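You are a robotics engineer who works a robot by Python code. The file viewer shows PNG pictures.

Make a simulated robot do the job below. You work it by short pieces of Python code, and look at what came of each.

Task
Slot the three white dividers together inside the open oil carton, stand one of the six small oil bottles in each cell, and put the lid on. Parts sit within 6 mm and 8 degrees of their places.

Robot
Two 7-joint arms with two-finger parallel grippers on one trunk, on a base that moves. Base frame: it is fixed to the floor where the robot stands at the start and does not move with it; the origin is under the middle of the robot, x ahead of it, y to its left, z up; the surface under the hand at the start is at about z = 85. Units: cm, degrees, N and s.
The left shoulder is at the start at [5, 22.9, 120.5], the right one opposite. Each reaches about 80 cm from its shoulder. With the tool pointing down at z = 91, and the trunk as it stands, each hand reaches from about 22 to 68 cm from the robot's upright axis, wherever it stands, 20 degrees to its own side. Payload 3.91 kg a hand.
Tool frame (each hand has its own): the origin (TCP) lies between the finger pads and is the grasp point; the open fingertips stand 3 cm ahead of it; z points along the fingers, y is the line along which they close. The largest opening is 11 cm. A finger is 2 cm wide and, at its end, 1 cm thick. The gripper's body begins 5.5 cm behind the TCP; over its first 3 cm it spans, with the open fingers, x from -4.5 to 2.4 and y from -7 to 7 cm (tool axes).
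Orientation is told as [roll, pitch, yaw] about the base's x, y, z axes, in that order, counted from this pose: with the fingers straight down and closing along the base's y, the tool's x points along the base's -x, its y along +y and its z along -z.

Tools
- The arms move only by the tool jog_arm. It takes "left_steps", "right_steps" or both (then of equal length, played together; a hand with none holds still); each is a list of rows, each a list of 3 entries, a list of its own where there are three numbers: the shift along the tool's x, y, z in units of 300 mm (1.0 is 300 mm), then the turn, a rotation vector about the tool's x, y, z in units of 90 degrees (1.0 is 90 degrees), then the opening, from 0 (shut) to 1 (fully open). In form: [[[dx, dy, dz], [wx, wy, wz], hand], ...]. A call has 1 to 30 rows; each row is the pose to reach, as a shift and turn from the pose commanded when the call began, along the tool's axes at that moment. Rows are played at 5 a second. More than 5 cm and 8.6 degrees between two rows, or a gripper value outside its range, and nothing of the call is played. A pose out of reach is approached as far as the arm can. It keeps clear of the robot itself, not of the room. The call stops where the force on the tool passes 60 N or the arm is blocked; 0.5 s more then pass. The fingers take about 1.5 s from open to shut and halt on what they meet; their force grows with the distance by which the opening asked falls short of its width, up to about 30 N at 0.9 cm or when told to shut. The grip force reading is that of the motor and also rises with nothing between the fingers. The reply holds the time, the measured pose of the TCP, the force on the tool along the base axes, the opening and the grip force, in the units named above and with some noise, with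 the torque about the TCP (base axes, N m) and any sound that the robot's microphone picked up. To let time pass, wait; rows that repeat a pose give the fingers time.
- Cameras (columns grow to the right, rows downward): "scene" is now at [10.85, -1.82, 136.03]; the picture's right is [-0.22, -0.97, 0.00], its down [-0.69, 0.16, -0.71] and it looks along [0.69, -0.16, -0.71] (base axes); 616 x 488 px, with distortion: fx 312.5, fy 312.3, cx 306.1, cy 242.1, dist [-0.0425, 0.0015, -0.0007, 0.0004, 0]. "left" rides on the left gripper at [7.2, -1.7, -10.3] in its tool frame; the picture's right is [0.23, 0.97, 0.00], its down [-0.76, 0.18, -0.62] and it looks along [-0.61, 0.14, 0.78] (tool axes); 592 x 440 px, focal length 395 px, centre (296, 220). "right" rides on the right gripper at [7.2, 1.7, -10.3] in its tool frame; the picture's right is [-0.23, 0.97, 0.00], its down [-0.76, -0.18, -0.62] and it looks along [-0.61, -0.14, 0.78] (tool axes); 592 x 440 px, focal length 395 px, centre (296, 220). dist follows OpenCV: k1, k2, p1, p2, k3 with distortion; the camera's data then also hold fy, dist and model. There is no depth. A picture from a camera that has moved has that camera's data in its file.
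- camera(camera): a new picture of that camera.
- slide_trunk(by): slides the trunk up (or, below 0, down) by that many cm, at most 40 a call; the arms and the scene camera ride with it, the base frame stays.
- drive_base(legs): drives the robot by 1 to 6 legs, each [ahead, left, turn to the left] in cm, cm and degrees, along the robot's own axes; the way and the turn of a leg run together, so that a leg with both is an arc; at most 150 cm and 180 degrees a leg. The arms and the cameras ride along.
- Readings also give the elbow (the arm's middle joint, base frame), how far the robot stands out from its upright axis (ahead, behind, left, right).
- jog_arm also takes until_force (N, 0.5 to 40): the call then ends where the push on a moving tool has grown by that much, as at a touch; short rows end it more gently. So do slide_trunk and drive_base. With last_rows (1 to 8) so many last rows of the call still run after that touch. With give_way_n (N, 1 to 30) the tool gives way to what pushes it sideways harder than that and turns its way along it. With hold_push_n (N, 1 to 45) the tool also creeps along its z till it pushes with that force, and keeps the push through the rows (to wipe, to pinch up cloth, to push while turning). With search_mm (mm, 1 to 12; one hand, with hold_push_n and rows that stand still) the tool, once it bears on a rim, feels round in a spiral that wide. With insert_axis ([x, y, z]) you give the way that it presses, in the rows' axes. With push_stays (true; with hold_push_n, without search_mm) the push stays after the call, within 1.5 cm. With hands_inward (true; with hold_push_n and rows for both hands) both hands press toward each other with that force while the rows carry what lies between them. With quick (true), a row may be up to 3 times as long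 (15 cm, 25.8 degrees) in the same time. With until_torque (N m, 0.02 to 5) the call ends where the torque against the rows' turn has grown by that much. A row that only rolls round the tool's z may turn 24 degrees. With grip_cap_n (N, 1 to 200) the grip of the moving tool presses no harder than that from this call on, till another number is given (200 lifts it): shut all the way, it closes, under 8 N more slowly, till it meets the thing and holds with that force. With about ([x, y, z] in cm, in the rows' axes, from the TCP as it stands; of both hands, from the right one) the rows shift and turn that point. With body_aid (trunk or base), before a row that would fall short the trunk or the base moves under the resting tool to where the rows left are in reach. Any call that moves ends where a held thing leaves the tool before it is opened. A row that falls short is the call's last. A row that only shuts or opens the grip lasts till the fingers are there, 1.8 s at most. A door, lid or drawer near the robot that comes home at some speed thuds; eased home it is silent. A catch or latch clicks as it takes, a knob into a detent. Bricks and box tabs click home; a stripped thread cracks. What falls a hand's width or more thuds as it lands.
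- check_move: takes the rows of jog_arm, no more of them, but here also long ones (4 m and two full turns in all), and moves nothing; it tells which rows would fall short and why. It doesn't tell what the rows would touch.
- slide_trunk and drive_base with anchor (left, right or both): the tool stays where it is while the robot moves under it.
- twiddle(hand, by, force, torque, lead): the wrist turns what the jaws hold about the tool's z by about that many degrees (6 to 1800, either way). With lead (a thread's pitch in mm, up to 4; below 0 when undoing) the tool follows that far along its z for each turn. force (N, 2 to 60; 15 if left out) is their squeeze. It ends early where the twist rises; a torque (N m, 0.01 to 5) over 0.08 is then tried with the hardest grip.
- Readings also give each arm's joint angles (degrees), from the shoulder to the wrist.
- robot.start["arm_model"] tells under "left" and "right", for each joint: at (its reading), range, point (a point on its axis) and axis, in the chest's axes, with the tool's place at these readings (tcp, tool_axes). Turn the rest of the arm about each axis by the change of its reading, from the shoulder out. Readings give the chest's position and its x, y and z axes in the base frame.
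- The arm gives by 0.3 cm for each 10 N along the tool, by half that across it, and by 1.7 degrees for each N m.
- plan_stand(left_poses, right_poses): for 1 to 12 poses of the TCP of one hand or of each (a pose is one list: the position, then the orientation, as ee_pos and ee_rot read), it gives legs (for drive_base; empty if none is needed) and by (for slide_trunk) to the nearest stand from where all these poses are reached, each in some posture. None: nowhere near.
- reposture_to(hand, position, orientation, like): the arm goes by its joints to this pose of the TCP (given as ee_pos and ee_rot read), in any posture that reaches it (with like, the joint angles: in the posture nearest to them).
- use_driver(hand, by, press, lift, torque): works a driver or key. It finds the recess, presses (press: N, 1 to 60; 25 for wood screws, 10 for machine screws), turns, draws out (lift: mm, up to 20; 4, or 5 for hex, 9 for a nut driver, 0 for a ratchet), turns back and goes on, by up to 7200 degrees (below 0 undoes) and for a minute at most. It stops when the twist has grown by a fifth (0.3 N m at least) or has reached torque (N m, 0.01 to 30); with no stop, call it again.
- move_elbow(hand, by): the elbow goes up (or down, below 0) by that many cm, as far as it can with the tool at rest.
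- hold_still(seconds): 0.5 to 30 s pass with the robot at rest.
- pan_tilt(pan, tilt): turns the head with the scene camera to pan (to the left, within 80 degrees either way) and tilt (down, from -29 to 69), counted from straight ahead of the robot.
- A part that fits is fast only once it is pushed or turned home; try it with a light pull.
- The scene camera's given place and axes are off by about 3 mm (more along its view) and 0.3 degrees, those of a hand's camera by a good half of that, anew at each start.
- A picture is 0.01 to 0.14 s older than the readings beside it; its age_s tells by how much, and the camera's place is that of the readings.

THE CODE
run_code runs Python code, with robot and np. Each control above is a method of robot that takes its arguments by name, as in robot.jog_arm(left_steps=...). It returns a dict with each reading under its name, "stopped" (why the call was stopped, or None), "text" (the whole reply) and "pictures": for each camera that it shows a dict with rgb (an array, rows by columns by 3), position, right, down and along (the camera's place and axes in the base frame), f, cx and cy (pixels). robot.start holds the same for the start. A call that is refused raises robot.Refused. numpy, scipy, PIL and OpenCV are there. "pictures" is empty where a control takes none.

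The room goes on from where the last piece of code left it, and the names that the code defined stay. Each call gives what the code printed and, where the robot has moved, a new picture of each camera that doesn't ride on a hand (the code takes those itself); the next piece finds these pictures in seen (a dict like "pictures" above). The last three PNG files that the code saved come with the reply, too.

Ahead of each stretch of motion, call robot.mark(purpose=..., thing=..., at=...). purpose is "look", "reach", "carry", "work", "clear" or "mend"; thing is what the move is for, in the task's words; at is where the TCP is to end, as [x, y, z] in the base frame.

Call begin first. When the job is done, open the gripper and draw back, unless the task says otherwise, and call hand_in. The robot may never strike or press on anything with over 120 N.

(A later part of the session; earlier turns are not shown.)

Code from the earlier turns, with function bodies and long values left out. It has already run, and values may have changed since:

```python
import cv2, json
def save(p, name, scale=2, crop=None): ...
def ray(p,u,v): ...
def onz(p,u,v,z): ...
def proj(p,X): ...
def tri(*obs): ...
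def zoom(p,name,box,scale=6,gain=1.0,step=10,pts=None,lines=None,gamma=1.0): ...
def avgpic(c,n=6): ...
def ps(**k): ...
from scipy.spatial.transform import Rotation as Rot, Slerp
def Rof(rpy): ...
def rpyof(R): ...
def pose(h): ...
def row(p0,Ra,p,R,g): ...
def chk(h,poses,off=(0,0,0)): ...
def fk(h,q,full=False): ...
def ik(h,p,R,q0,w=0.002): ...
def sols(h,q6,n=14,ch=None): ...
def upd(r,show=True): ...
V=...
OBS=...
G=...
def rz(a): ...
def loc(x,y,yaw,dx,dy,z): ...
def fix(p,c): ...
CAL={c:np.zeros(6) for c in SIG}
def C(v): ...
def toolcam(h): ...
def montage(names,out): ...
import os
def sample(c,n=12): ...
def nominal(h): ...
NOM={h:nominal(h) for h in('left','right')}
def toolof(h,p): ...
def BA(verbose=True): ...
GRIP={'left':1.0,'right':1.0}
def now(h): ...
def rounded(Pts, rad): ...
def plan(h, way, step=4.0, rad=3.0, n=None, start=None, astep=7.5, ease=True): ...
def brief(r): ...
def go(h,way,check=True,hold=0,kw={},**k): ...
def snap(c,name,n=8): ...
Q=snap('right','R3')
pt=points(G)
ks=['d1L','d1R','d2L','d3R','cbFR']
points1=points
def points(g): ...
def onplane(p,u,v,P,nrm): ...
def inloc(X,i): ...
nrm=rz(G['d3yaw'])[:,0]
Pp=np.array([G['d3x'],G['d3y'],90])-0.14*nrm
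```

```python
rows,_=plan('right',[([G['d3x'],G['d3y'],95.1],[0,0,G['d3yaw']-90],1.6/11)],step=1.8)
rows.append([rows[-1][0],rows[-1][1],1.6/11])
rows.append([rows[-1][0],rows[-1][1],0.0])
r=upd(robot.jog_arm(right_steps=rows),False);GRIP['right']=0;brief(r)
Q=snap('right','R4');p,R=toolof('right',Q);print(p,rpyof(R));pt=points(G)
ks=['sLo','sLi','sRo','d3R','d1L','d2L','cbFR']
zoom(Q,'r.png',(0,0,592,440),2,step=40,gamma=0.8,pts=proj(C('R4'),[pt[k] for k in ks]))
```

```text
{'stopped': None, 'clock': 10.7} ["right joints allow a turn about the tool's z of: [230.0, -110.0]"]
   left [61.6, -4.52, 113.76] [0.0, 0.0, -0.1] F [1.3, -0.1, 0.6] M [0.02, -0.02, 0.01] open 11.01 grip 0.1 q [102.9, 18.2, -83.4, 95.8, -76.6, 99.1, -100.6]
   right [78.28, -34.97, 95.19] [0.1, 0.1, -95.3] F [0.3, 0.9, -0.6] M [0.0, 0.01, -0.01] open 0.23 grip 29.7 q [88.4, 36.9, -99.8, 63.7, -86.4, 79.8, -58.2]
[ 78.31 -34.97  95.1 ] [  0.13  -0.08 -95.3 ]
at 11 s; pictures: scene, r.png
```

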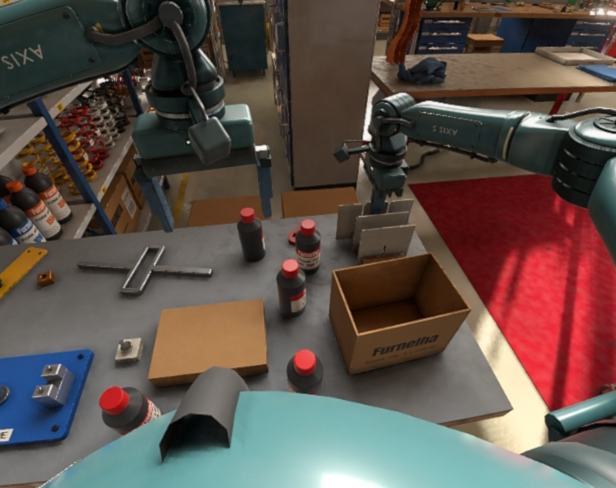

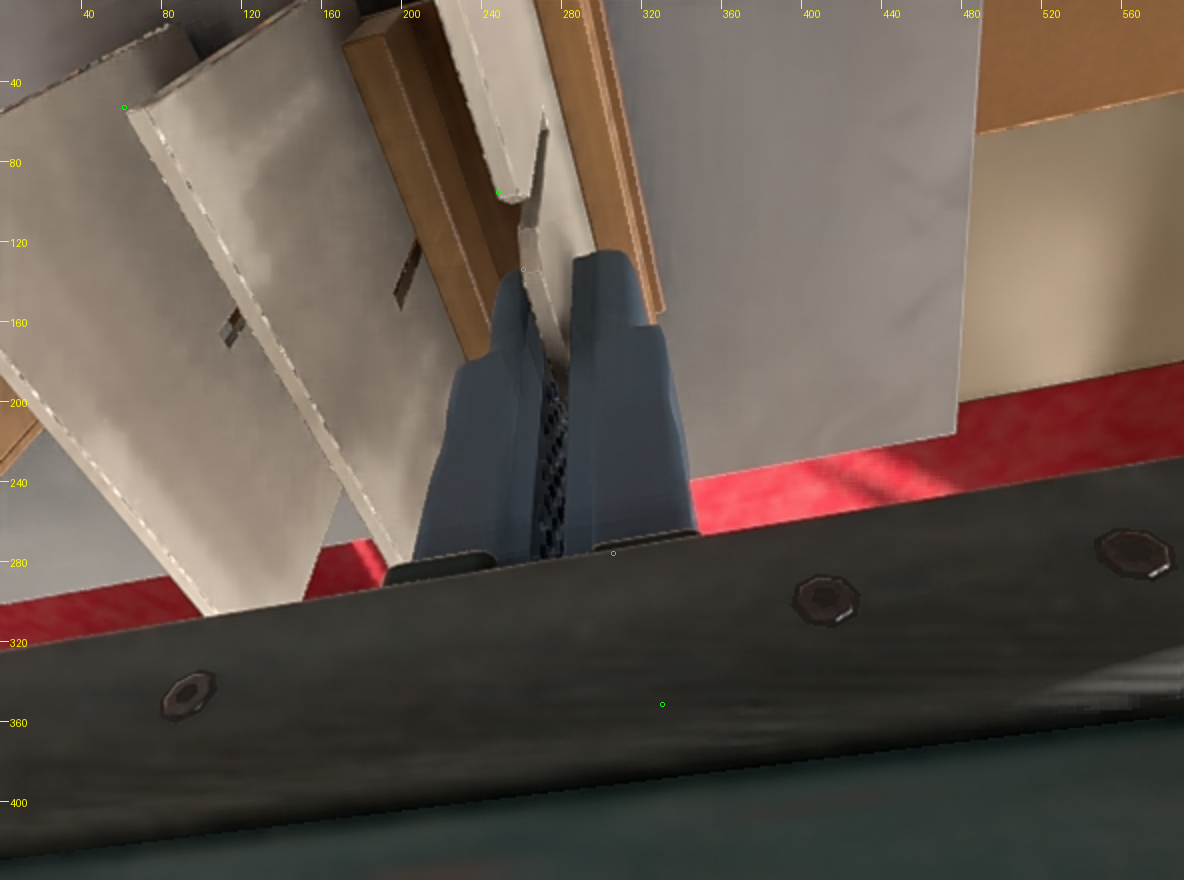

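```python
Lq=snap('left','L2');print(Lq['position'],V['L1'][1]['position'],rpyof(toolof('left',Lq)[1]),rpyof(toolof('left',V['L1'][1])[1]))
def gray(p): return p['rgb'].astype(np.float32).mean(2)
def shift(pa,pb,box):
    a=gray(pa)[box[1]:box[3],box[0]:box[2]];b=gray(pb)[box[1]:box[3],box[0]:box[2]]
    Wm=np.eye(2,3,dtype=np.float32)
    cv2.findTransformECC(a,b,Wm,cv2.MOTION_TRANSLATION,(3,100,1e-6),None,3)
    return Wm[:,2]
print('left image shift',shift(V['L1'][1],Lq,(120,10,280,80)),shift(V['L1'][1],Lq,(470,10,560,100)))
print('predicted',proj(C('L2'),pt['lFR'])-proj(C('L1'),pt['lFR']))
Sq=snap('scene','S2');print(Sq['position'],V['S1'][1]['position'])
print('scene shift carton',shift(V['S1'][1],Sq,(325,265,475,380)),'d1',shift(V['S1'][1],Sq,(352,222,420,258)),'pred',proj(C('S2'),pt['cNL'])-proj(C('S1'),pt['cNL']))
zoom(V['R2'][1],'a.png',(400,85,440,125),10);zoom(V['R3'][1],'b.png',(430,155,470,195),10);zoom(Q,'c.png',(458,195,498,235),10);montage(['a.png','b.png','c.png'],'m1.png')
for f_ in 'abc': os.remove(f_+'.png')
zoom(Q,'r.png',(220,40,330,160),9,gamma=0.9)
```

```text
[ 54.32  -6.01 124.  ] [ 54.32  -6.07 123.96] [-0.06  0.02 -0.11] [-0.05 -0.09 -0.15]
left image shift [ 0.1  -0.99] [ 0.42 -0.48]
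predicted [[-0.77  0.56]]
[ 30.87  -8.29 135.98] [ 30.81  -8.27 136.03]
scene shift carton [0.16 0.09] d1 [-0.1   0.13] pred [[0.05 0.13]]
at 11 s; pictures: m1.png, r.png
```

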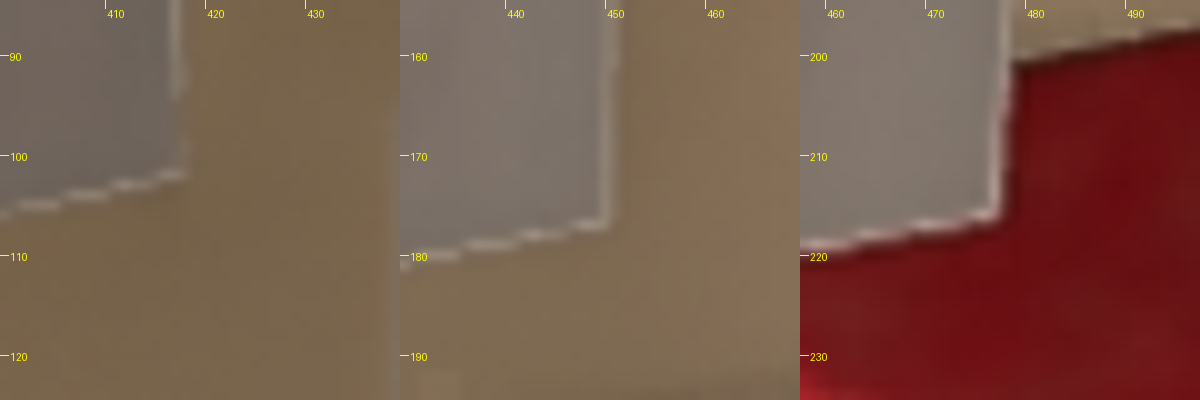

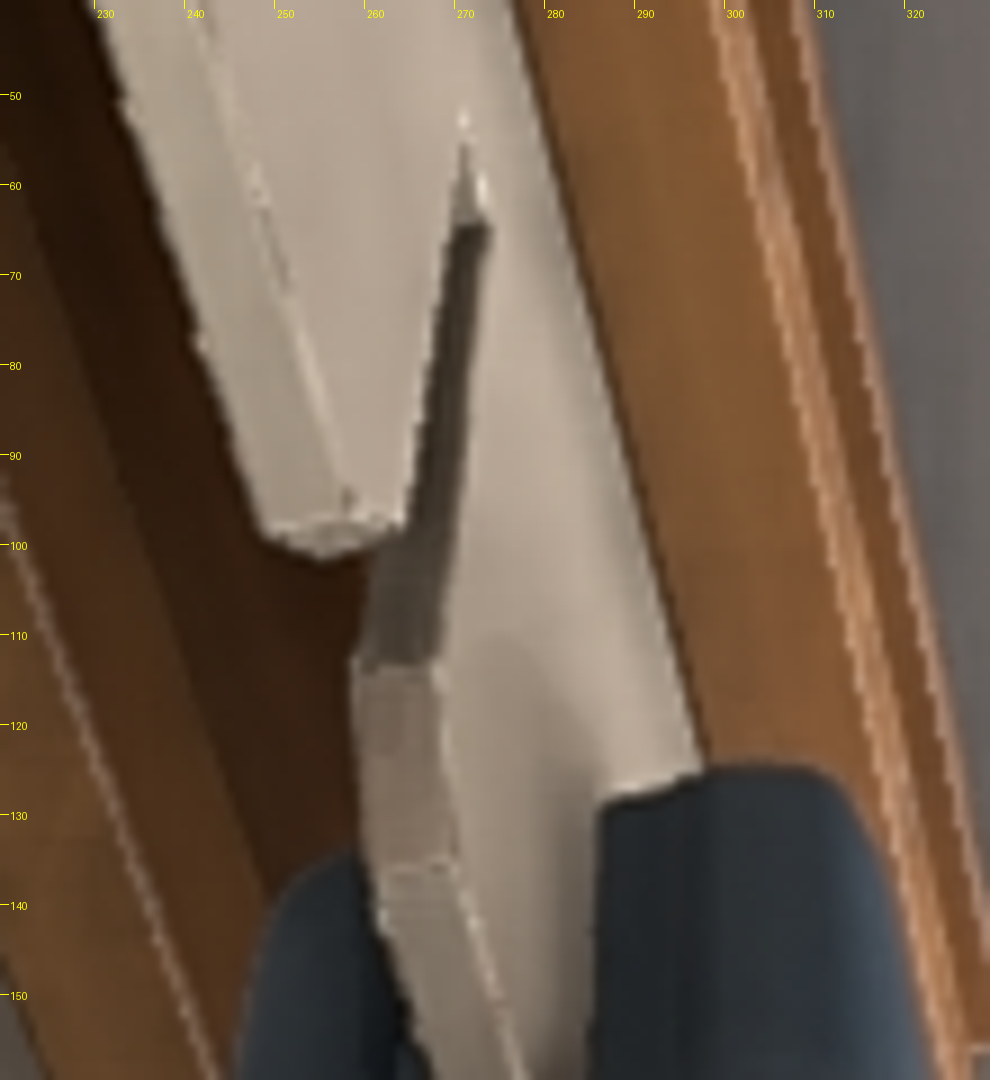

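```python
for v,uv in(('R1',(268.8,212.5)),('R2',(418.2,102.2)),('R3',(450.8,177.2)),('R4',(477.8,216.6))): print(v,onz(C(v),*uv,G['zt']))
print('d2L',onz(C('R4'),67.5,55,G['dz']),pt['d2L'])
TC=lambda h: fix(NOM[h],CAL[h])
ey=np.array([0,1.,0])
for n,uv,y in [('sLo -y',(248.2,98.7),-.13),('sLo +y',(259,97),.13),('sLi -y',(260.3,137),-.13),('sLi +y',(269.7,135.7),.13),('slot near bottom',(271,52.5),.13),('slot far bottom',(274,64.3),.13),('edge -y top',(230,40),-.13),('edge +y top',(241.5,40),.13),('flare far',(268.5,113),.13)]:
    print(n,onplane(TC('right'),*uv,ey*y,ey))
p,R=toolof('right',Q)
for k in('sLo','sLi'): print(k,R.T@(pt[k]-p), 'from picture at model depth',onplane(TC('right'),*({'sLo':(253.6,97.8),'sLi':(265,136.3)}[k]),np.array([0,0,-0.2]),np.array([0,0,1.])))
```

```text
R1 [ 87.   -47.24  84.8 ]
R2 [ 87.19 -47.19  84.8 ]
R3 [ 87.21 -47.12  84.8 ]
R4 [ 87.29 -47.26  84.8 ]
d2L [ 74.84 -29.18  95.3 ] [ 74.73 -29.1   95.3 ]
sLo -y [ 3.43 -0.13 -0.19]
sLo +y [ 3.36  0.13 -0.06]
sLi -y [ 2.32 -0.13 -0.19]
sLi +y [ 2.3   0.13 -0.18]
slot near bottom [3.02 0.13 5.1 ]
slot far bottom [2.6  0.13 5.08]
edge -y top [ 4.87 -0.13 -0.15]
edge +y top [ 4.8   0.13 -0.13]
flare far [2.58 0.13 0.7 ]
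sLo [ 3.5  -0.09 -0.21] from picture at model depth [ 3.42  0.01 -0.2 ]
sLi [ 2.4  -0.08 -0.21] from picture at model depth [ 2.32  0.   -0.2 ]
at 11 s; pictures: none, as the robot has not moved
```

```python
robot.mark(purpose='carry',thing='long white divider',at=[G['cx'],G['cy'],95.0])
p,R=now('right');yw=G['cyaw']-90
r=go('right',[([p[0],p[1],100],R,None),([p[0],p[1],110.5],R,None),([G['cx'],G['cy'],110.5],[0,0,yw],None),([G['cx'],G['cy'],108.7],[0,0,yw],None)],step=3.0,rad=[1,4,2],hold=1)
Q=snap('right','R5');Sq=snap('scene','S3');pt=points(G)
ks=['cNL','cNR','cFL','cFR']
zoom(Q,'r.png',(0,0,592,440),2,step=40,gamma=0.8,pts=proj(C('R5'),[pt[k] for k in ks]))
p,R=toolof('right',Q)
cor=[p+R@np.array([x,0,z]) for x,z in((8.3,-.2),(8.3,9.8),(-8.3,9.8),(-8.3,-.2),(8.3,-.2))]
zoom(Sq,'s.png',(322,200,492,380),7,gamma=0.8,pts=proj(C('S3'),[pt[k] for k in ks]+cor))
```

```text
{'stopped': None, 'clock': 14.2} ["right joints allow a turn about the tool's z of: [200.0, -150.0]"]
   left [61.6, -4.52, 113.79] [0.0, 0.0, -0.1] F [0.6, 0.3, 0.9] M [0.0, 0.01, -0.01] open 11.01 grip 0.1 q [103.0, 18.2, -83.3, 95.7, -76.5, 99.2, -100.6]
   right [54.42, -28.32, 108.78] [-0.2, -0.1, -89.7] F [-0.2, -0.3, -0.3] M [0.01, 0.0, 0.0] open 0.22 grip 29.3 q [109.1, 60.0, -95.4, 127.8, -75.4, 93.2, -22.6]
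   tool by camera [ 54.52 -28.27 108.87] [ -0.26  -0.16 -89.67] 16 rows
at 14 s; pictures: scene, r.png, s.png
```

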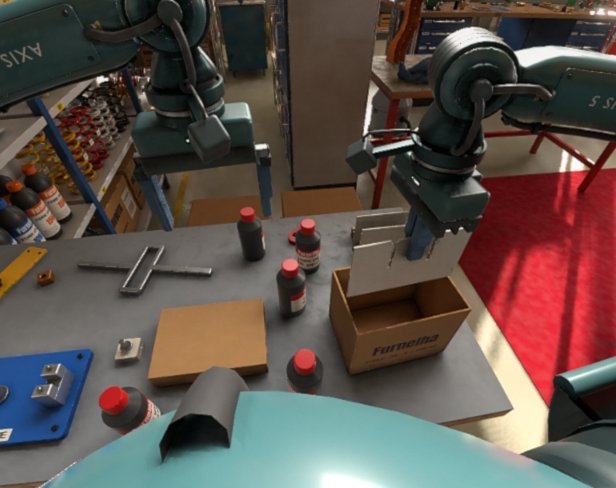

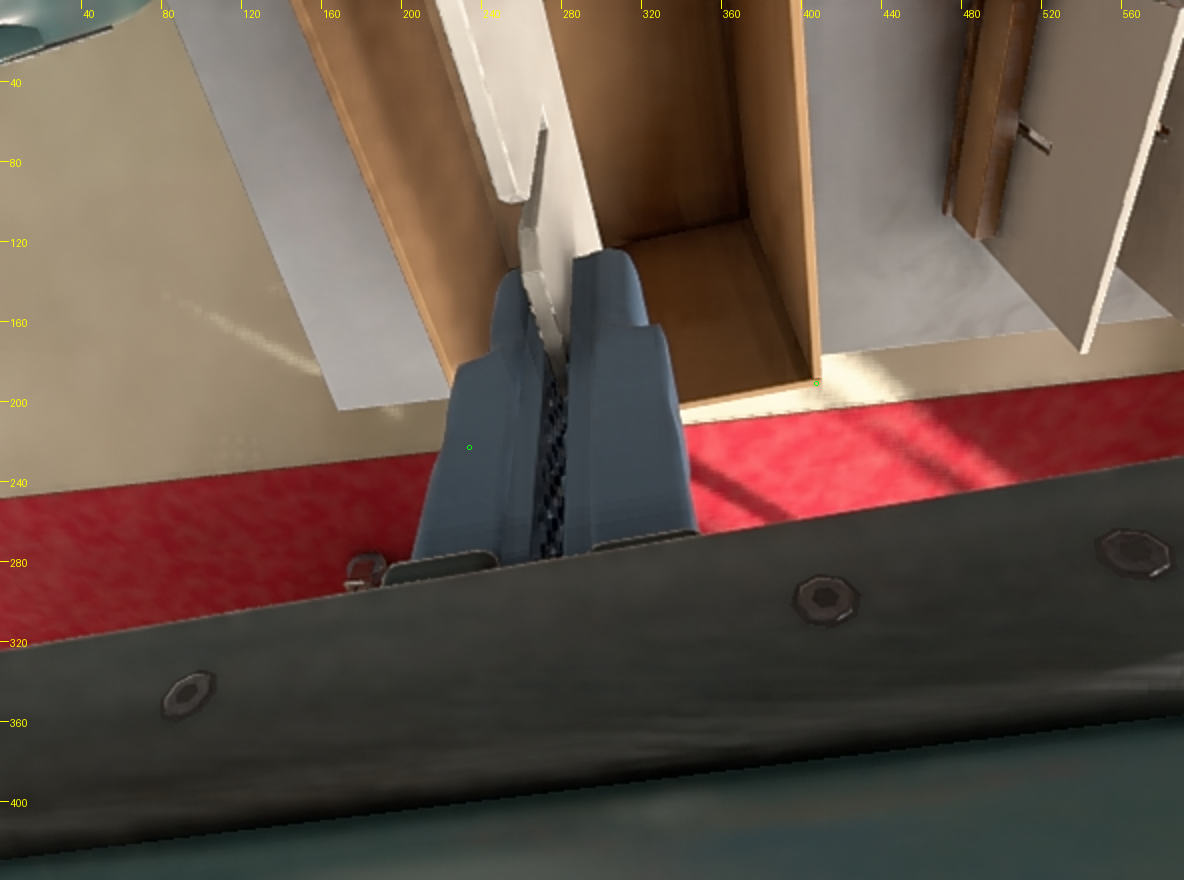

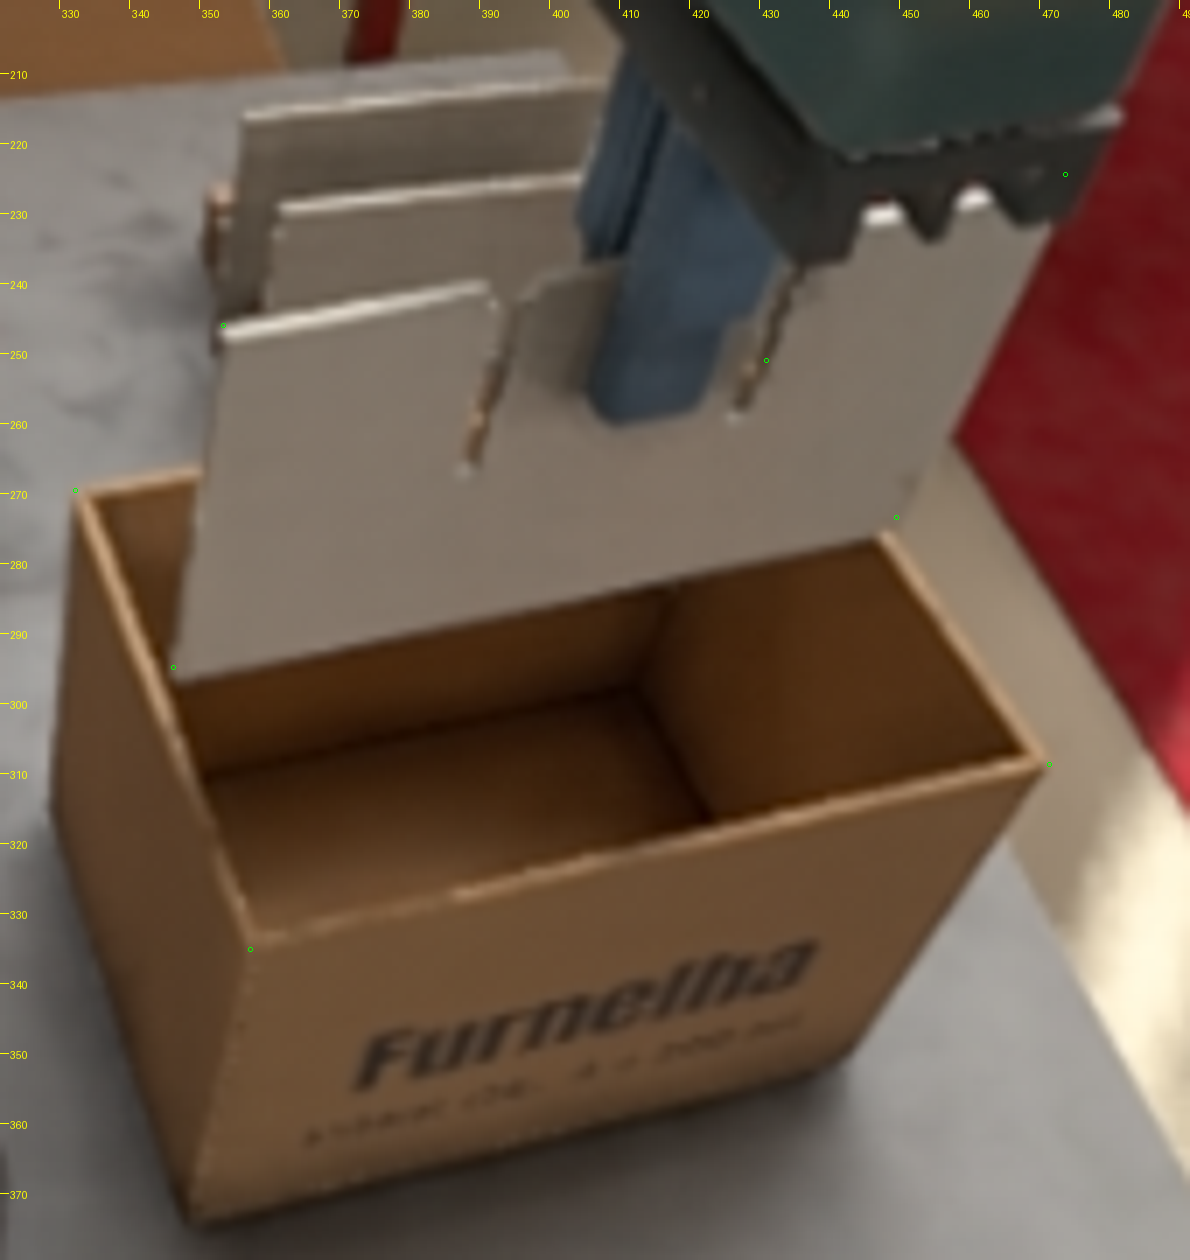

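```python
from scipy.ndimage import map_coordinates, gaussian_filter1d
def edgepts(p,a,b,n=8,w=3.0,sign=0,avg=3,ch=None):
    # a,b pixel end points; returns subpixel edge points (strongest gradient across)
    a=np.array(a,float);b=np.array(b,float);t=(b-a)/np.linalg.norm(b-a);nr=np.array([-t[1],t[0]])
    s=np.arange(-w-1.5,w+1.51,0.125);out=[]
    for f in np.linspace(0,1,n):
        c=a+(b-a)*f;pr=0
        for k in np.arange(-avg,avg+.1,1.):
            xy=c+k*t+s[:,None]*nr
            pr=pr+np.stack([map_coordinates(p['rgb'][...,j].astype(float),[xy[:,1],xy[:,0]],order=1,mode='nearest') for j in range(3)],1)
        gr=gaussian_filter1d(pr,4,axis=0,order=1,mode='nearest')
        m=np.linalg.norm(gr,axis=1) if sign==0 else sign*(gr.sum(1) if ch is None else gr@np.array(ch))
        m=np.where(np.abs(s)<=w,m,-1e9);i=int(np.argmax(m))
        out.append(c+s[i]*nr)
    return np.array(out)
E=dict(
 nearO=edgepts(Q,(149,5),(219,184),8,3,+1,ch=(-1,0,1)),
 farO=edgepts(Q,(400.5,5),(409.5,170),8,3,0),
)
zoom(Q,'r.png',(325,90,425,215),10,gamma=0.8,pts=np.vstack(list(E.values())))
zoom(Q,'r2.png',(135,0,265,210),6,gamma=0.8,pts=np.vstack(list(E.values())))
zoom(Q,'r3.png',(335,0,425,110),10,gamma=0.7,pts=np.vstack(list(E.values())))
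```

```text
at 14 s; pictures: r.png, r2.png, r3.png
```

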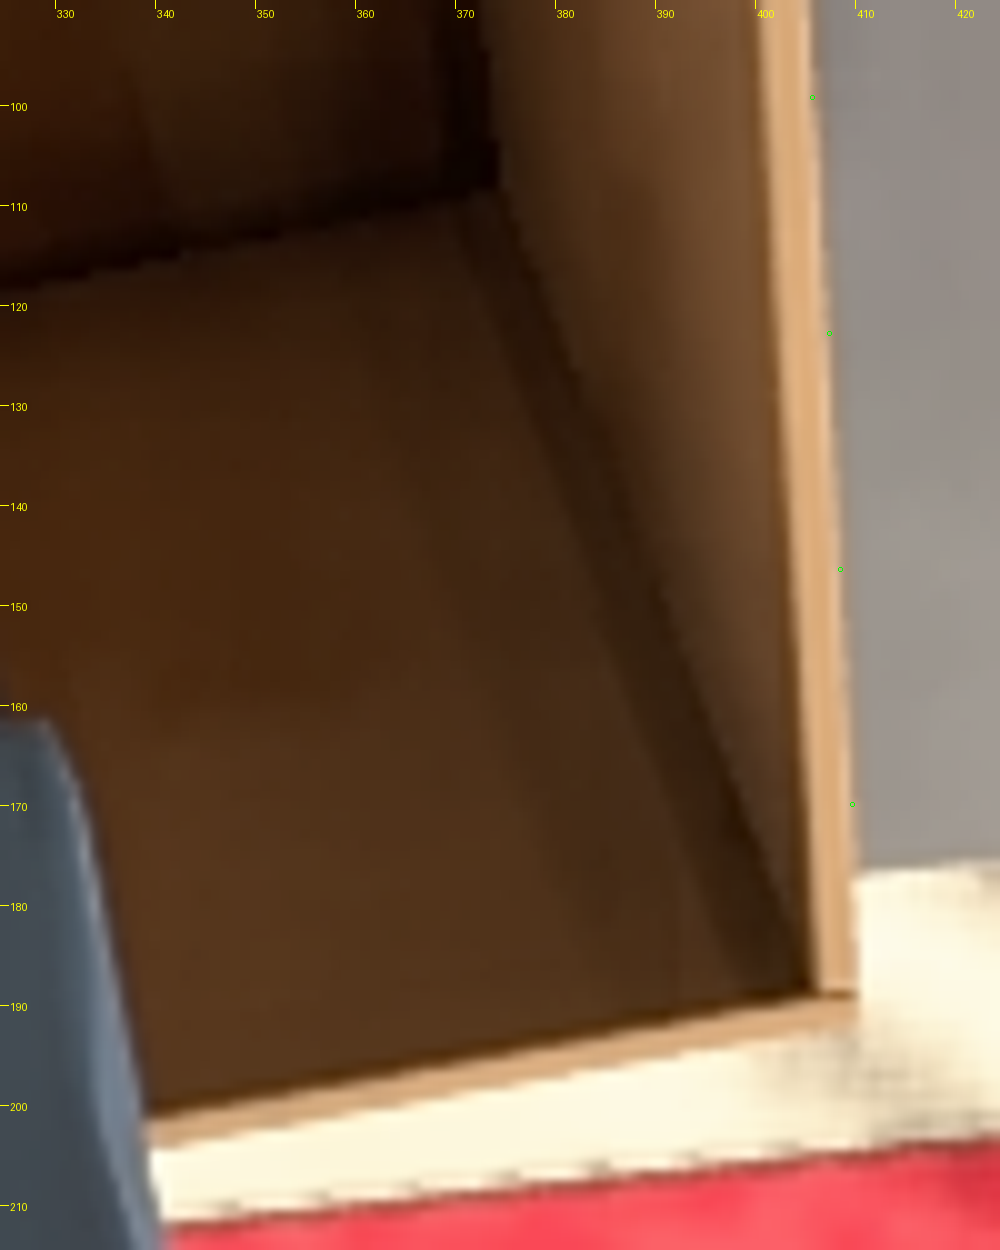

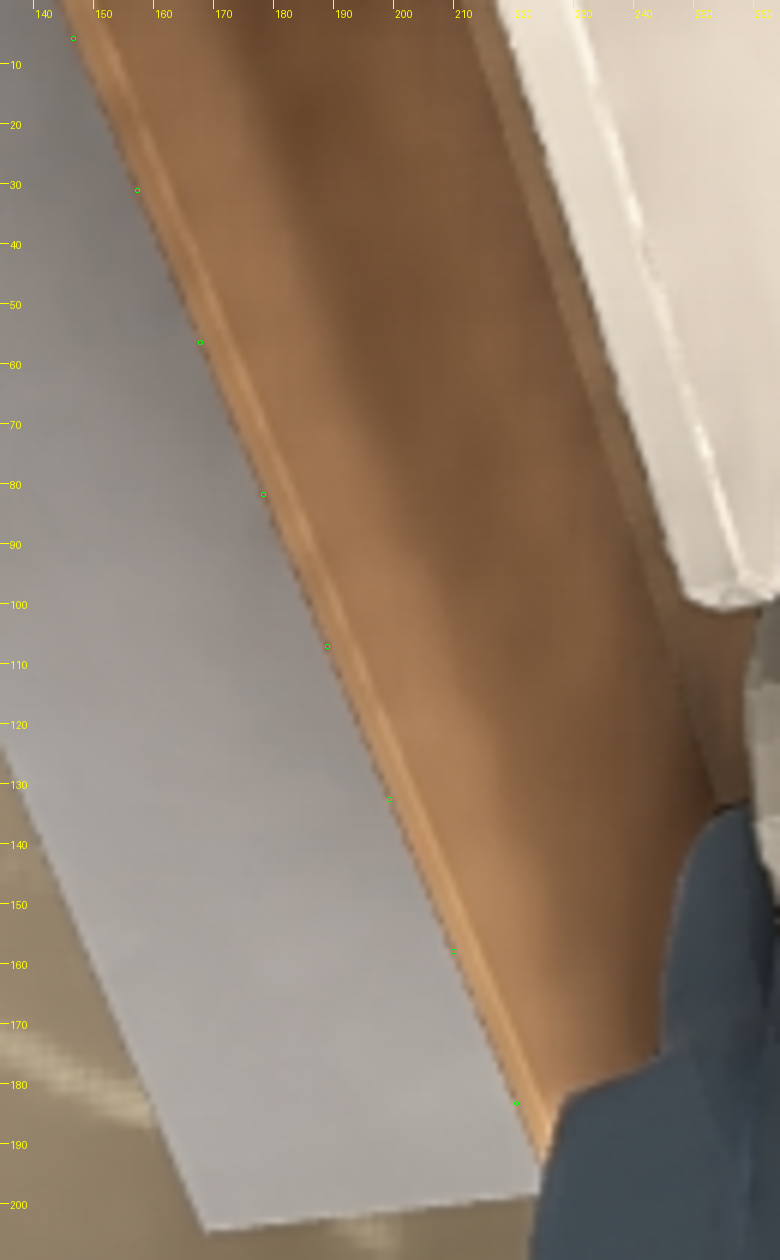

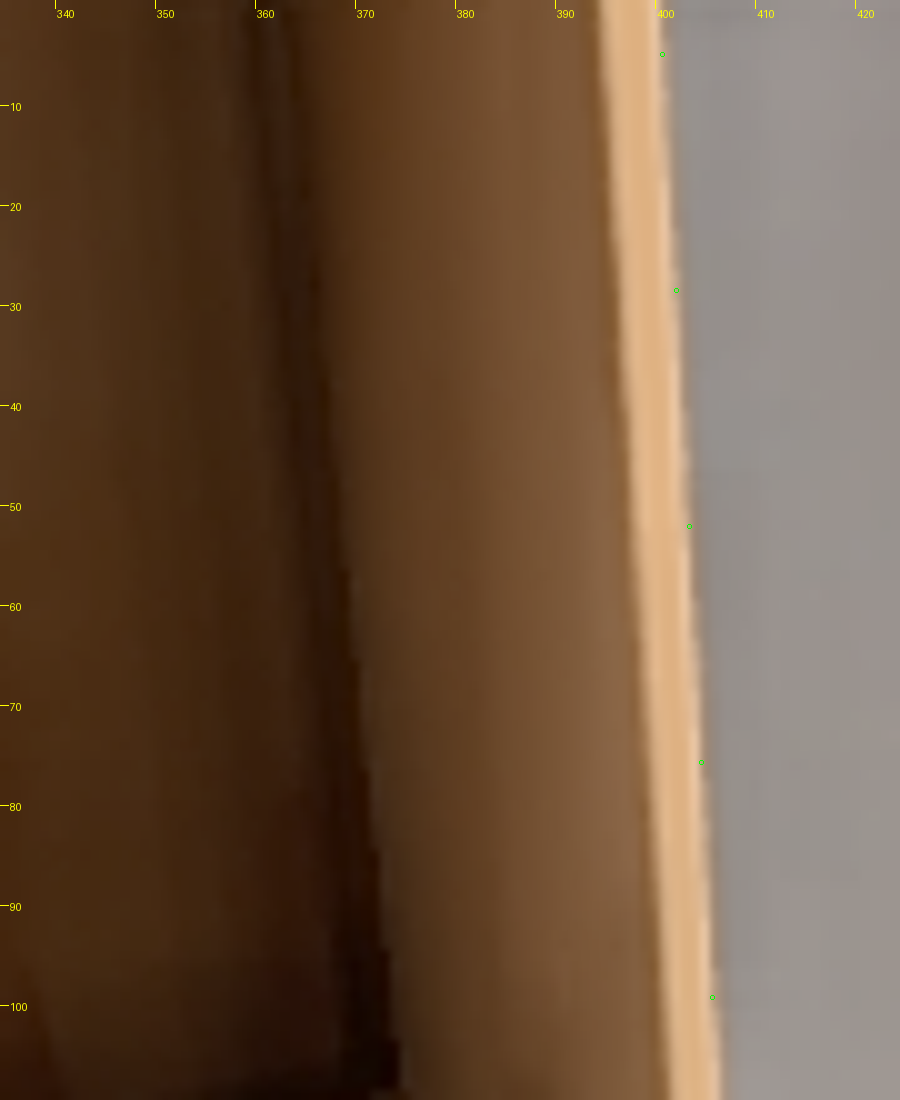

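```python
E.update(farI=edgepts(Q,(394.5,5),(405.8,183),8,2,0),endI=edgepts(Q,(345,200),(400,189.8),6,2,0),endO=edgepts(Q,(345,203.2),(400,193.2),6,1.3,0))
c5=C('R5');p,R=toolof('right',Q)
for k,e in E.items():
    W=np.array([onz(c5,u,v,G['cz']) for u,v in e]);print(k,'x',W[:,0],'y',W[:,1])
print('floor corner',onz(c5,374.3,108,85.1),'d1R',onz(c5,541.5,176,G['dz']),pt['d1R'])
print('tool',p,rpyof(R));print('divider bottom corners',cor[1],cor[2])
print('in hand now',shift(V['R4'][1],Q,(250,60,280,125)))
```

```text
nearO x [48.76 48.77 48.77 48.77 48.78 48.78 48.78 48.78] y [-23.43 -24.56 -25.79 -27.11 -28.55 -30.11 -31.81 -33.68]
farO x [60.45 60.46 60.46 60.46 60.45 60.47 60.47 60.46] y [-26.04 -27.09 -28.22 -29.43 -30.73 -32.15 -33.67 -35.33]
farI x [60.18 60.19 60.19 60.19 60.2  60.19 60.2  60.19] y [-25.98 -27.12 -28.34 -29.67 -31.11 -32.67 -34.38 -36.25]
endI x [56.25 56.97 57.68 58.39 59.09 59.79] y [-36.75 -36.75 -36.75 -36.75 -36.74 -36.74]
endO x [56.21 56.93 57.65 58.37 59.07 59.78] y [-37.   -37.   -36.99 -37.   -37.   -37.  ]
floor corner [ 60.18 -36.79  85.1 ] d1R [ 70.04 -39.75  95.3 ] [ 69.78 -39.65  95.3 ]
tool [ 54.52 -28.27 108.87] [ -0.26  -0.16 -89.67]
divider bottom corners [ 54.42 -20.    99.04] [ 54.52 -36.6   99.09]
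in hand now [-0.23  0.54]
at 14 s; pictures: none, as the robot has not moved
```

```python
tx,ty,tyaw=54.615,-28.345,-89.95
p,R=now('right')
zs=[108.6,108.3,108.0,107.7,107.4]+list(np.arange(106.9,95.7,-0.5))+[95.7]
rows=[row(p,R,[tx,ty,z],Rof([0,0,tyaw]),0) for z in zs];print(len(rows))
r=upd(robot.jog_arm(right_steps=rows,until_force=3.0),False);brief(r)
Q=snap('right','R6');p,R=toolof('right',Q);print(p,rpyof(R));pt=points(G)
zoom(Q,'r.png',(0,0,592,440),2,step=40,gamma=0.8,pts=proj(C('R6'),[pt[k] for k in ks]))
```

```text
29
{'stopped': None, 'clock': 20.4} ["right joints allow a turn about the tool's z of: [190.0, -150.0]"]
   left [61.6, -4.52, 113.76] [0.0, 0.0, -0.1] F [0.1, 0.2, 0.5] M [0.02, 0.0, 0.0] open 11.01 grip 0.0 q [102.9, 18.2, -83.4, 95.8, -76.6, 99.1, -100.6]
   right [54.48, -28.47, 95.68] [-0.1, -0.1, -89.9] F [0.4, 0.2, 0.5] M [-0.02, -0.05, 0.04] open 0.22 grip 30.0 q [92.7, 59.8, -105.6, 128.6, -97.3, 78.8, -20.8]
[ 54.42 -28.51  95.52] [  0.07  -0.03 -89.95]
at 20 s; pictures: scene, r.png
```

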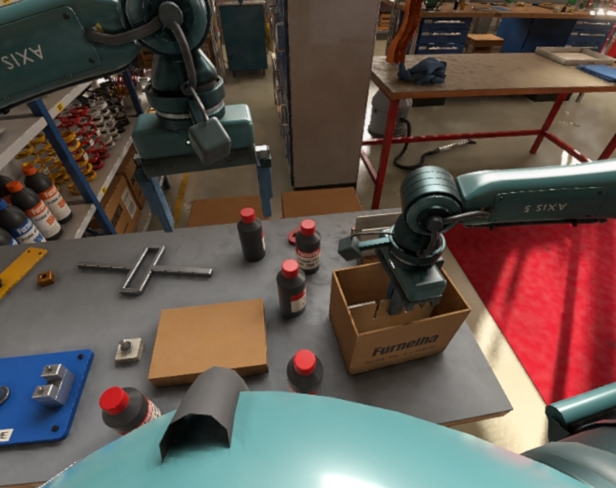

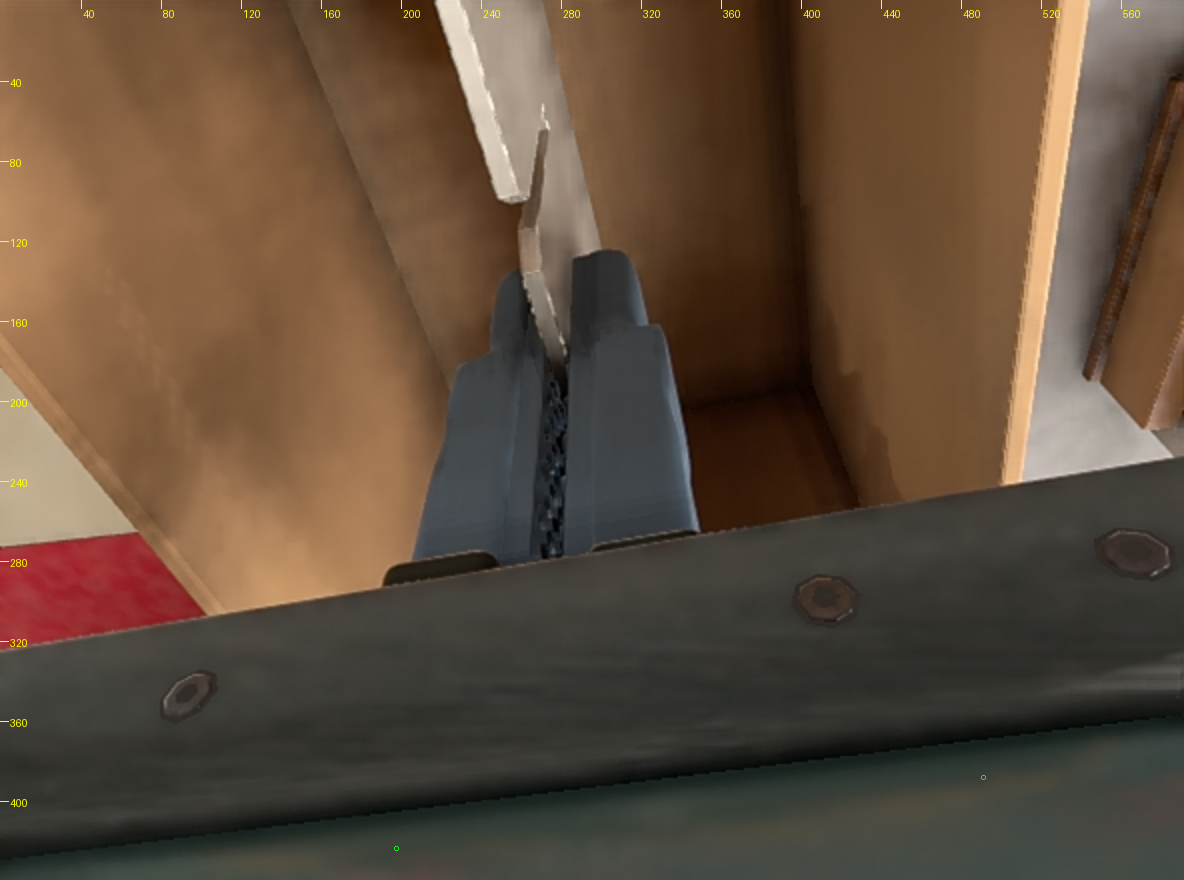

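```python
c6=C('R6')
E=dict(nearO=edgepts(Q,(5,190),(98,301),6,3,0),farO=edgepts(Q,(543.5,5),(512,232),6,3,0),farI=edgepts(Q,(528,5),(501.5,232),6,3,0),
 nearF=edgepts(Q,(145,5),(215,170),6,3,0),farF=edgepts(Q,(397,40),(404,180),6,4,0),divB=edgepts(Q,(272,5),(298,115),6,3,0),divT=edgepts(Q,(219,5),(246,90),6,3,0))
for k,e in E.items():
    z=85.08 if k[-1]=='F' else p[2]-9.8 if k=='divB' else p[2]+.2 if k=='divT' else G['cz']
    W=np.array([onz(c6,u,v,z) for u,v in e]);print(k,'x',W[:,0],'y',W[:,1])
print('floor corner',onz(c6,405,192,85.08))
zoom(Q,'r.png',(0,0,592,320),2,step=40,gamma=0.7,pts=np.vstack(list(E.values())))
Sq=snap('scene','S4');print('carton shift in scene',shift(V['S3'][1],Sq,(335,325,475,380)),shift(V['S3'][1],Sq,(140,290,320,362)))
```

```text
nearO x [48.72 48.72 48.73 48.73 48.72 48.72] y [-25.02 -25.68 -26.4  -27.18 -28.06 -29.02]
farO x [60.17 60.17 60.17 60.17 60.17 60.14] y [-23.82 -24.58 -25.45 -26.46 -27.65 -29.04]
farI x [59.91 59.91 59.91 59.91 59.92 59.92] y [-23.76 -24.52 -25.39 -26.4  -27.59 -28.99]
nearF x [48.83 48.82 48.83 48.82 48.84 48.82] y [-23.52 -24.99 -26.61 -28.4  -30.4  -32.64]
farF x [60.03 60.02 60.01 60.07 60.03 60.  ] y [-27.69 -29.07 -30.56 -32.21 -34.01 -35.99]
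divB x [54.59 54.47 54.59 54.59 54.59 54.59] y [-24.75 -25.68 -26.67 -27.74 -28.87 -30.09]
divT x [54.29 54.29 54.29 54.29 54.3  54.29] y [-22.88 -23.23 -23.6  -24.   -24.41 -24.85]
floor corner [ 59.95 -36.9   85.08]
carton shift in scene [-0.23  0.47] [0.1 0.4]
at 20 s; pictures: r.png
```

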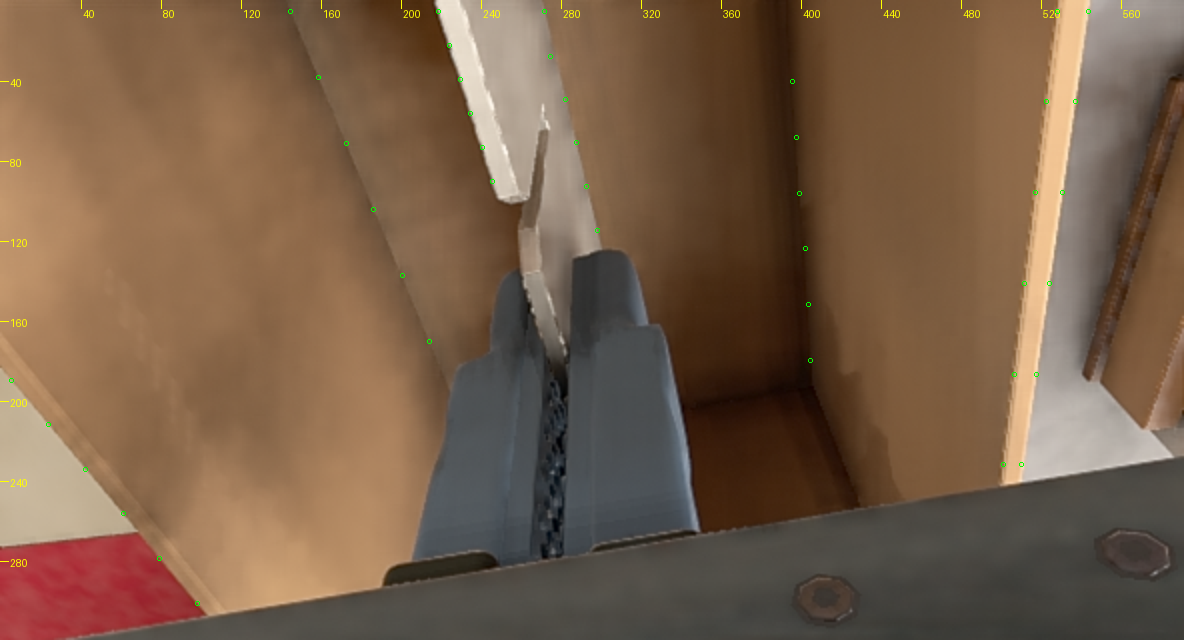

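```python
rows=[[[0,0,d/30],[0,0,0],0.0] for d in [0.2,0.35,0.5,0.58,0.66,0.74,0.82,0.9,0.98,1.06,1.14,1.22,1.3]]
r=upd(robot.jog_arm(right_steps=rows,until_force=2.0),False);brief(r)
Q=snap('right','R7');p,R=toolof('right',Q);print(p,rpyof(R))
print('in hand',shift(V['R6'][1],Q,(250,60,280,125)))
zoom(Q,'r.png',(0,0,592,320),2,step=40,gamma=0.7)
```

```text
{'stopped': "stopped in row 7 (right hand): the force on the tool changed by as much as was asked; the commanded pose now lies on the row's line, as far along as the tool got", 'clock': 22.4} ["right joints allow a turn about the tool's z of: [190.0, -150.0]", "stopped in row 7 (right hand): the force on the tool changed by as much as was asked; the commanded pose now lies on the row's line, as far along as the tool got"]
   left [61.6, -4.52, 113.76] [0.0, 0.0, -0.1] F [-1.4, 0.2, 1.1] M [0.0, 0.01, -0.01] open 11.01 grip 0.1 q [102.9, 18.2, -83.4, 95.8, -76.6, 99.1, -100.6]
   right [54.49, -28.41, 94.99] [-0.1, -0.1, -89.9] F [0.4, 0.0, 0.5] M [-0.03, 0.0, 0.02] open 0.22 grip 29.7 q [91.9, 59.6, -105.9, 128.4, -98.2, 78.3, -20.7]
[ 54.65 -28.35  95.04] [  0.     0.03 -89.96]
in hand [ 0.02 -0.08]
at 22 s; pictures: scene, r.png
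```

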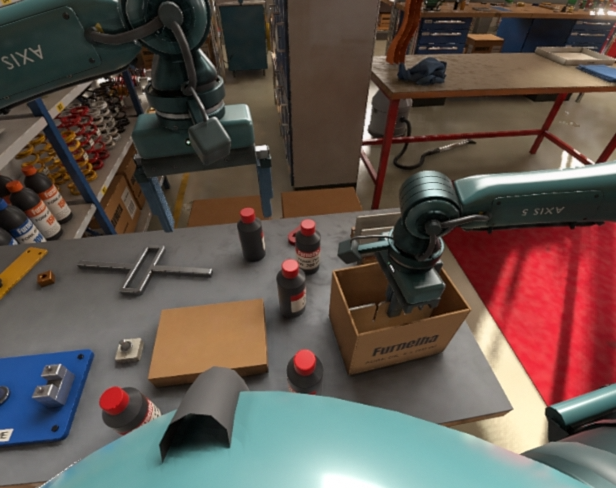

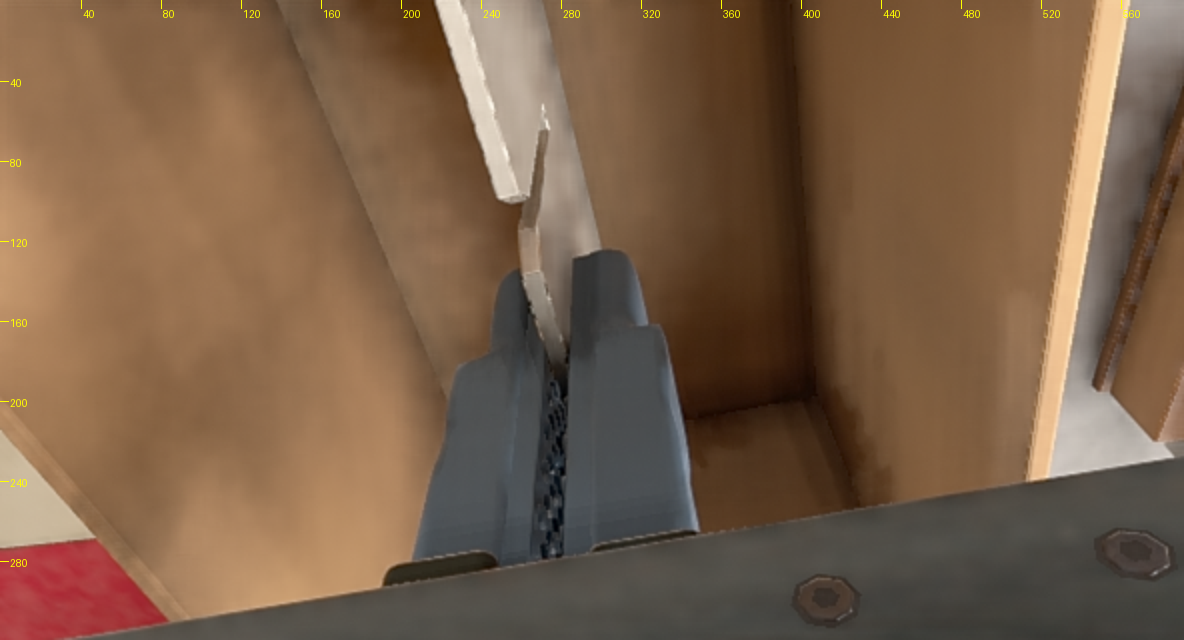

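```python
robot.mark(purpose='clear',thing='long white divider',at=[54.5,-28.4,104])
rows=[[[0,0,0],[0,0,0],g/11] for g in (0.35,0.6,0.9)]
r=upd(robot.jog_arm(right_steps=rows),False);GRIP['right']=0.9/11;brief(r)
Q=snap('right','R8')
print('divider shift px',shift(V['R7'][1],Q,(215,5,275,110)),'rim',shift(V['R7'][1],Q,(500,20,590,200)))
zoom(Q,'r.png',(150,0,400,300),4,step=20,gamma=0.7)
```

```text
{'stopped': None, 'clock': 23.1} ["right joints allow a turn about the tool's z of: [190.0, -150.0]"]
   left [61.6, -4.52, 113.76] [0.0, 0.0, -0.1] F [-0.3, -1.6, -0.5] M [-0.03, 0.0, -0.01] open 11.01 grip 0.0 q [102.9, 18.2, -83.4, 95.8, -76.6, 99.1, -100.6]
   right [54.49, -28.42, 94.99] [-0.1, -0.2, -89.9] F [-0.4, 0.0, -0.1] M [0.03, 0.0, -0.02] open 0.92 grip 0.0 q [91.9, 59.6, -105.9, 128.4, -98.3, 78.3, -20.7]
divider shift px [12.57 -2.84] rim [0.18 0.17]
at 23 s; pictures: scene, r.png
```

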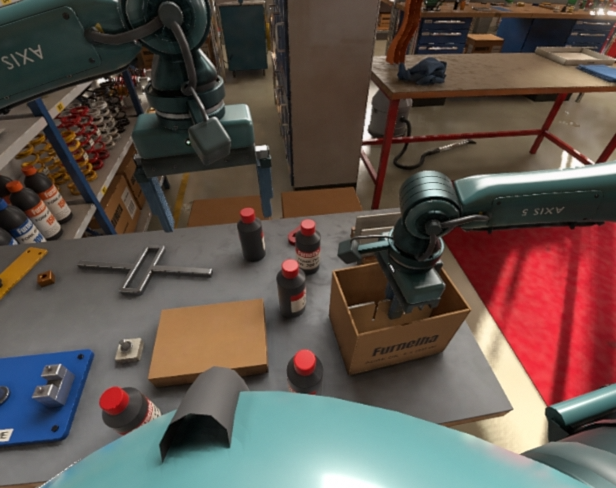

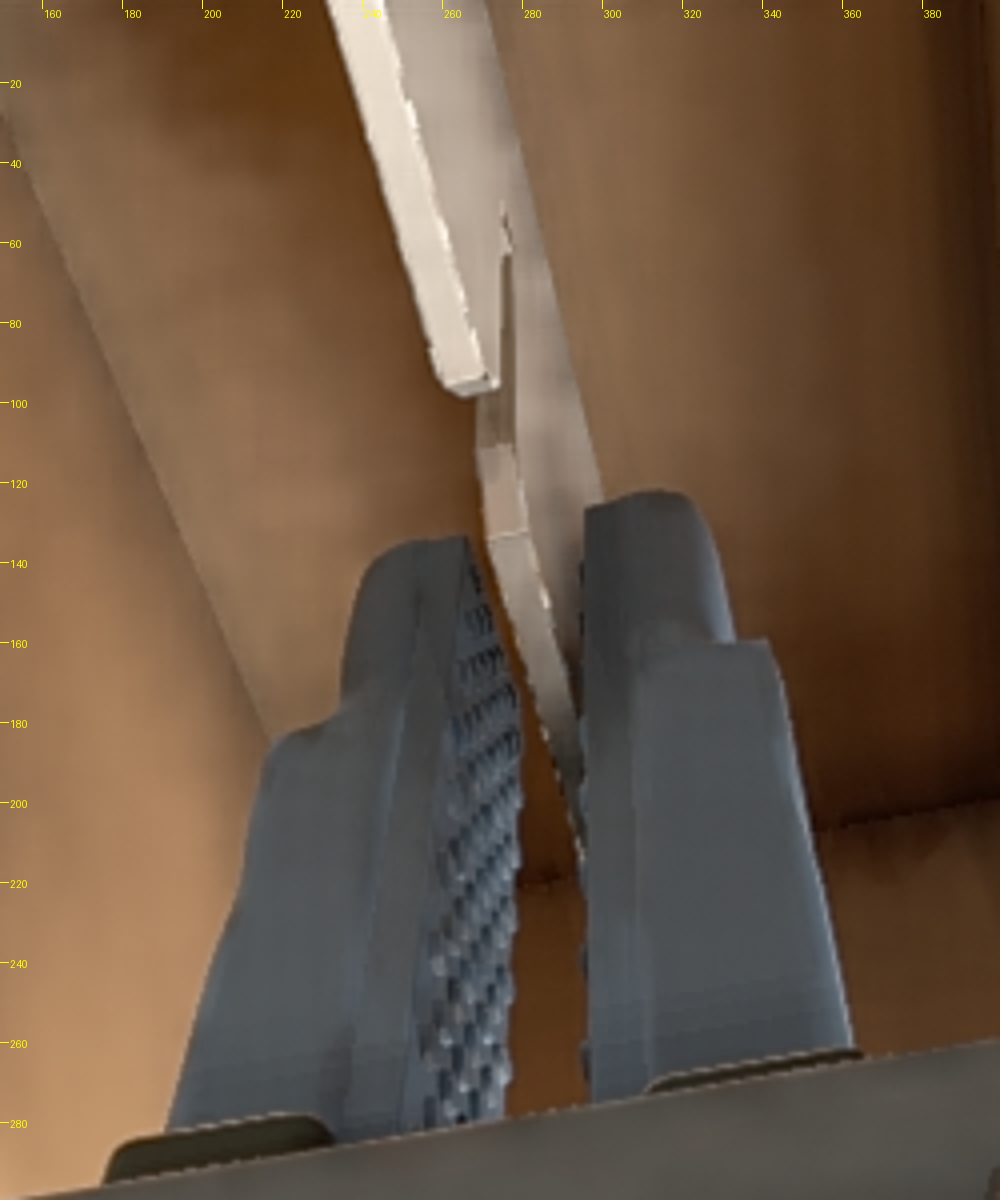

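```python
Q9=snap('right','R9')
print('divider shift px',shift(V['R8'][1],Q9,(225,5,285,110)))
def lean(Qx,a=(232.5,5),b=(257,85),w=6):
    c=fix(NOM['right'],CAL['right'])
    eT=edgepts(Qx,a,b,6,w,-1);eB=edgepts(Qx,(272,5),(298,115),6,3,0)
    T=np.array([onplane(c,u,v,np.array([0,0,-.2]),np.array([0,0,1.])) for u,v in eT]);B=np.array([onplane(c,u,v,np.array([0,0,9.8]),np.array([0,0,1.])) for u,v in eB])
    print('top -y edge',T[:,1],'at x',T[:,0],'\nbottom +y edge',B[:,1],'at x',B[:,0])
lean(V['R7'][1],(219,5),(246,90),3);lean(Q9,w=3)
```

```text
divider shift px [ 0. -0.]
top -y edge [-0.13 -0.12 -0.12 -0.13 -0.11 -0.12] at x [5.63 5.28 4.9  4.51 4.1  3.66] 
bottom +y edge [0.16 0.05 0.16 0.16 0.16 0.16] at x [ 3.76  2.83  1.84  0.78 -0.36 -1.58]
top -y edge [0.19 0.19 0.19 0.19 0.2  0.19] at x [5.56 5.23 4.88 4.51 4.13 3.72] 
bottom +y edge [0.17 0.16 0.16 0.17 0.16 0.16] at x [ 3.76  2.83  1.84  0.78 -0.36 -1.58]
at 23 s; pictures: none, as the robot has not moved
```

```python
robot.mark(purpose='mend',thing='long white divider',at=[54.3,-28.4,95.0])
g=0.9/11
rows=[[[0,-d/30,0],[0,0,0],g] for d in (0.04,0.08,0.12,0.16,0.19,0.21)]
r=upd(robot.jog_arm(right_steps=rows),False);brief(r)
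Q=snap('right','R10')
print('divider shift px',shift(V['R9'][1],Q,(225,5,285,110)),'rim',shift(V['R9'][1],Q,(500,20,590,200)))
lean(Q,w=5)
zoom(Q,'r.png',(150,0,400,300),4,step=20,gamma=0.7)
```

```text
{'stopped': None, 'clock': 24.5} ["right joints allow a turn about the tool's z of: [190.0, -150.0]"]
   left [61.6, -4.52, 113.76] [0.0, 0.0, -0.1] F [-0.2, 0.1, -1.0] M [0.0, 0.02, -0.02] open 11.01 grip 0.0 q [102.9, 18.2, -83.4, 95.8, -76.6, 99.1, -100.6]
   right [54.21, -28.5, 95.07] [-0.1, -0.2, -89.9] F [0.2, 0.6, -0.2] M [0.0, 0.0, 0.02] open 0.92 grip 0.0 q [91.9, 59.7, -105.9, 128.8, -98.4, 78.3, -20.3]
Traceback (most recent call last):
  File "code34", line 7, in <module>
    print('divider shift px',shift(V['R9'][1],Q,(225,5,285,110)),'rim',shift(V['R9'][1],Q,(500,20,590,200)))
                             ~~~~~^^^^^^^^^^^^^^^^^^^^^^^^^^^^^^
  File "code24", line 7, in shift
    cv2.findTransformECC(a,b,Wm,cv2.MOTION_TRANSLATION,(3,100,1e-6),None,3)
    ~~~~~~~~~~~~~~~~~~~~^^^^^^^^^^^^^^^^^^^^^^^^^^^^^^^^^^^^^^^^^^^^^^^^^^^
cv2.error: OpenCV(4.12.0) /io/opencv/modules/video/src/ecc.cpp:589: error: (-7:Iterations do not converge) The algorithm stopped before its convergence. The correlation is going to be minimized. Images may be uncorrelated or non-overlapped in function 'findTransformECC'
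at 25 s; pictures: scene
```

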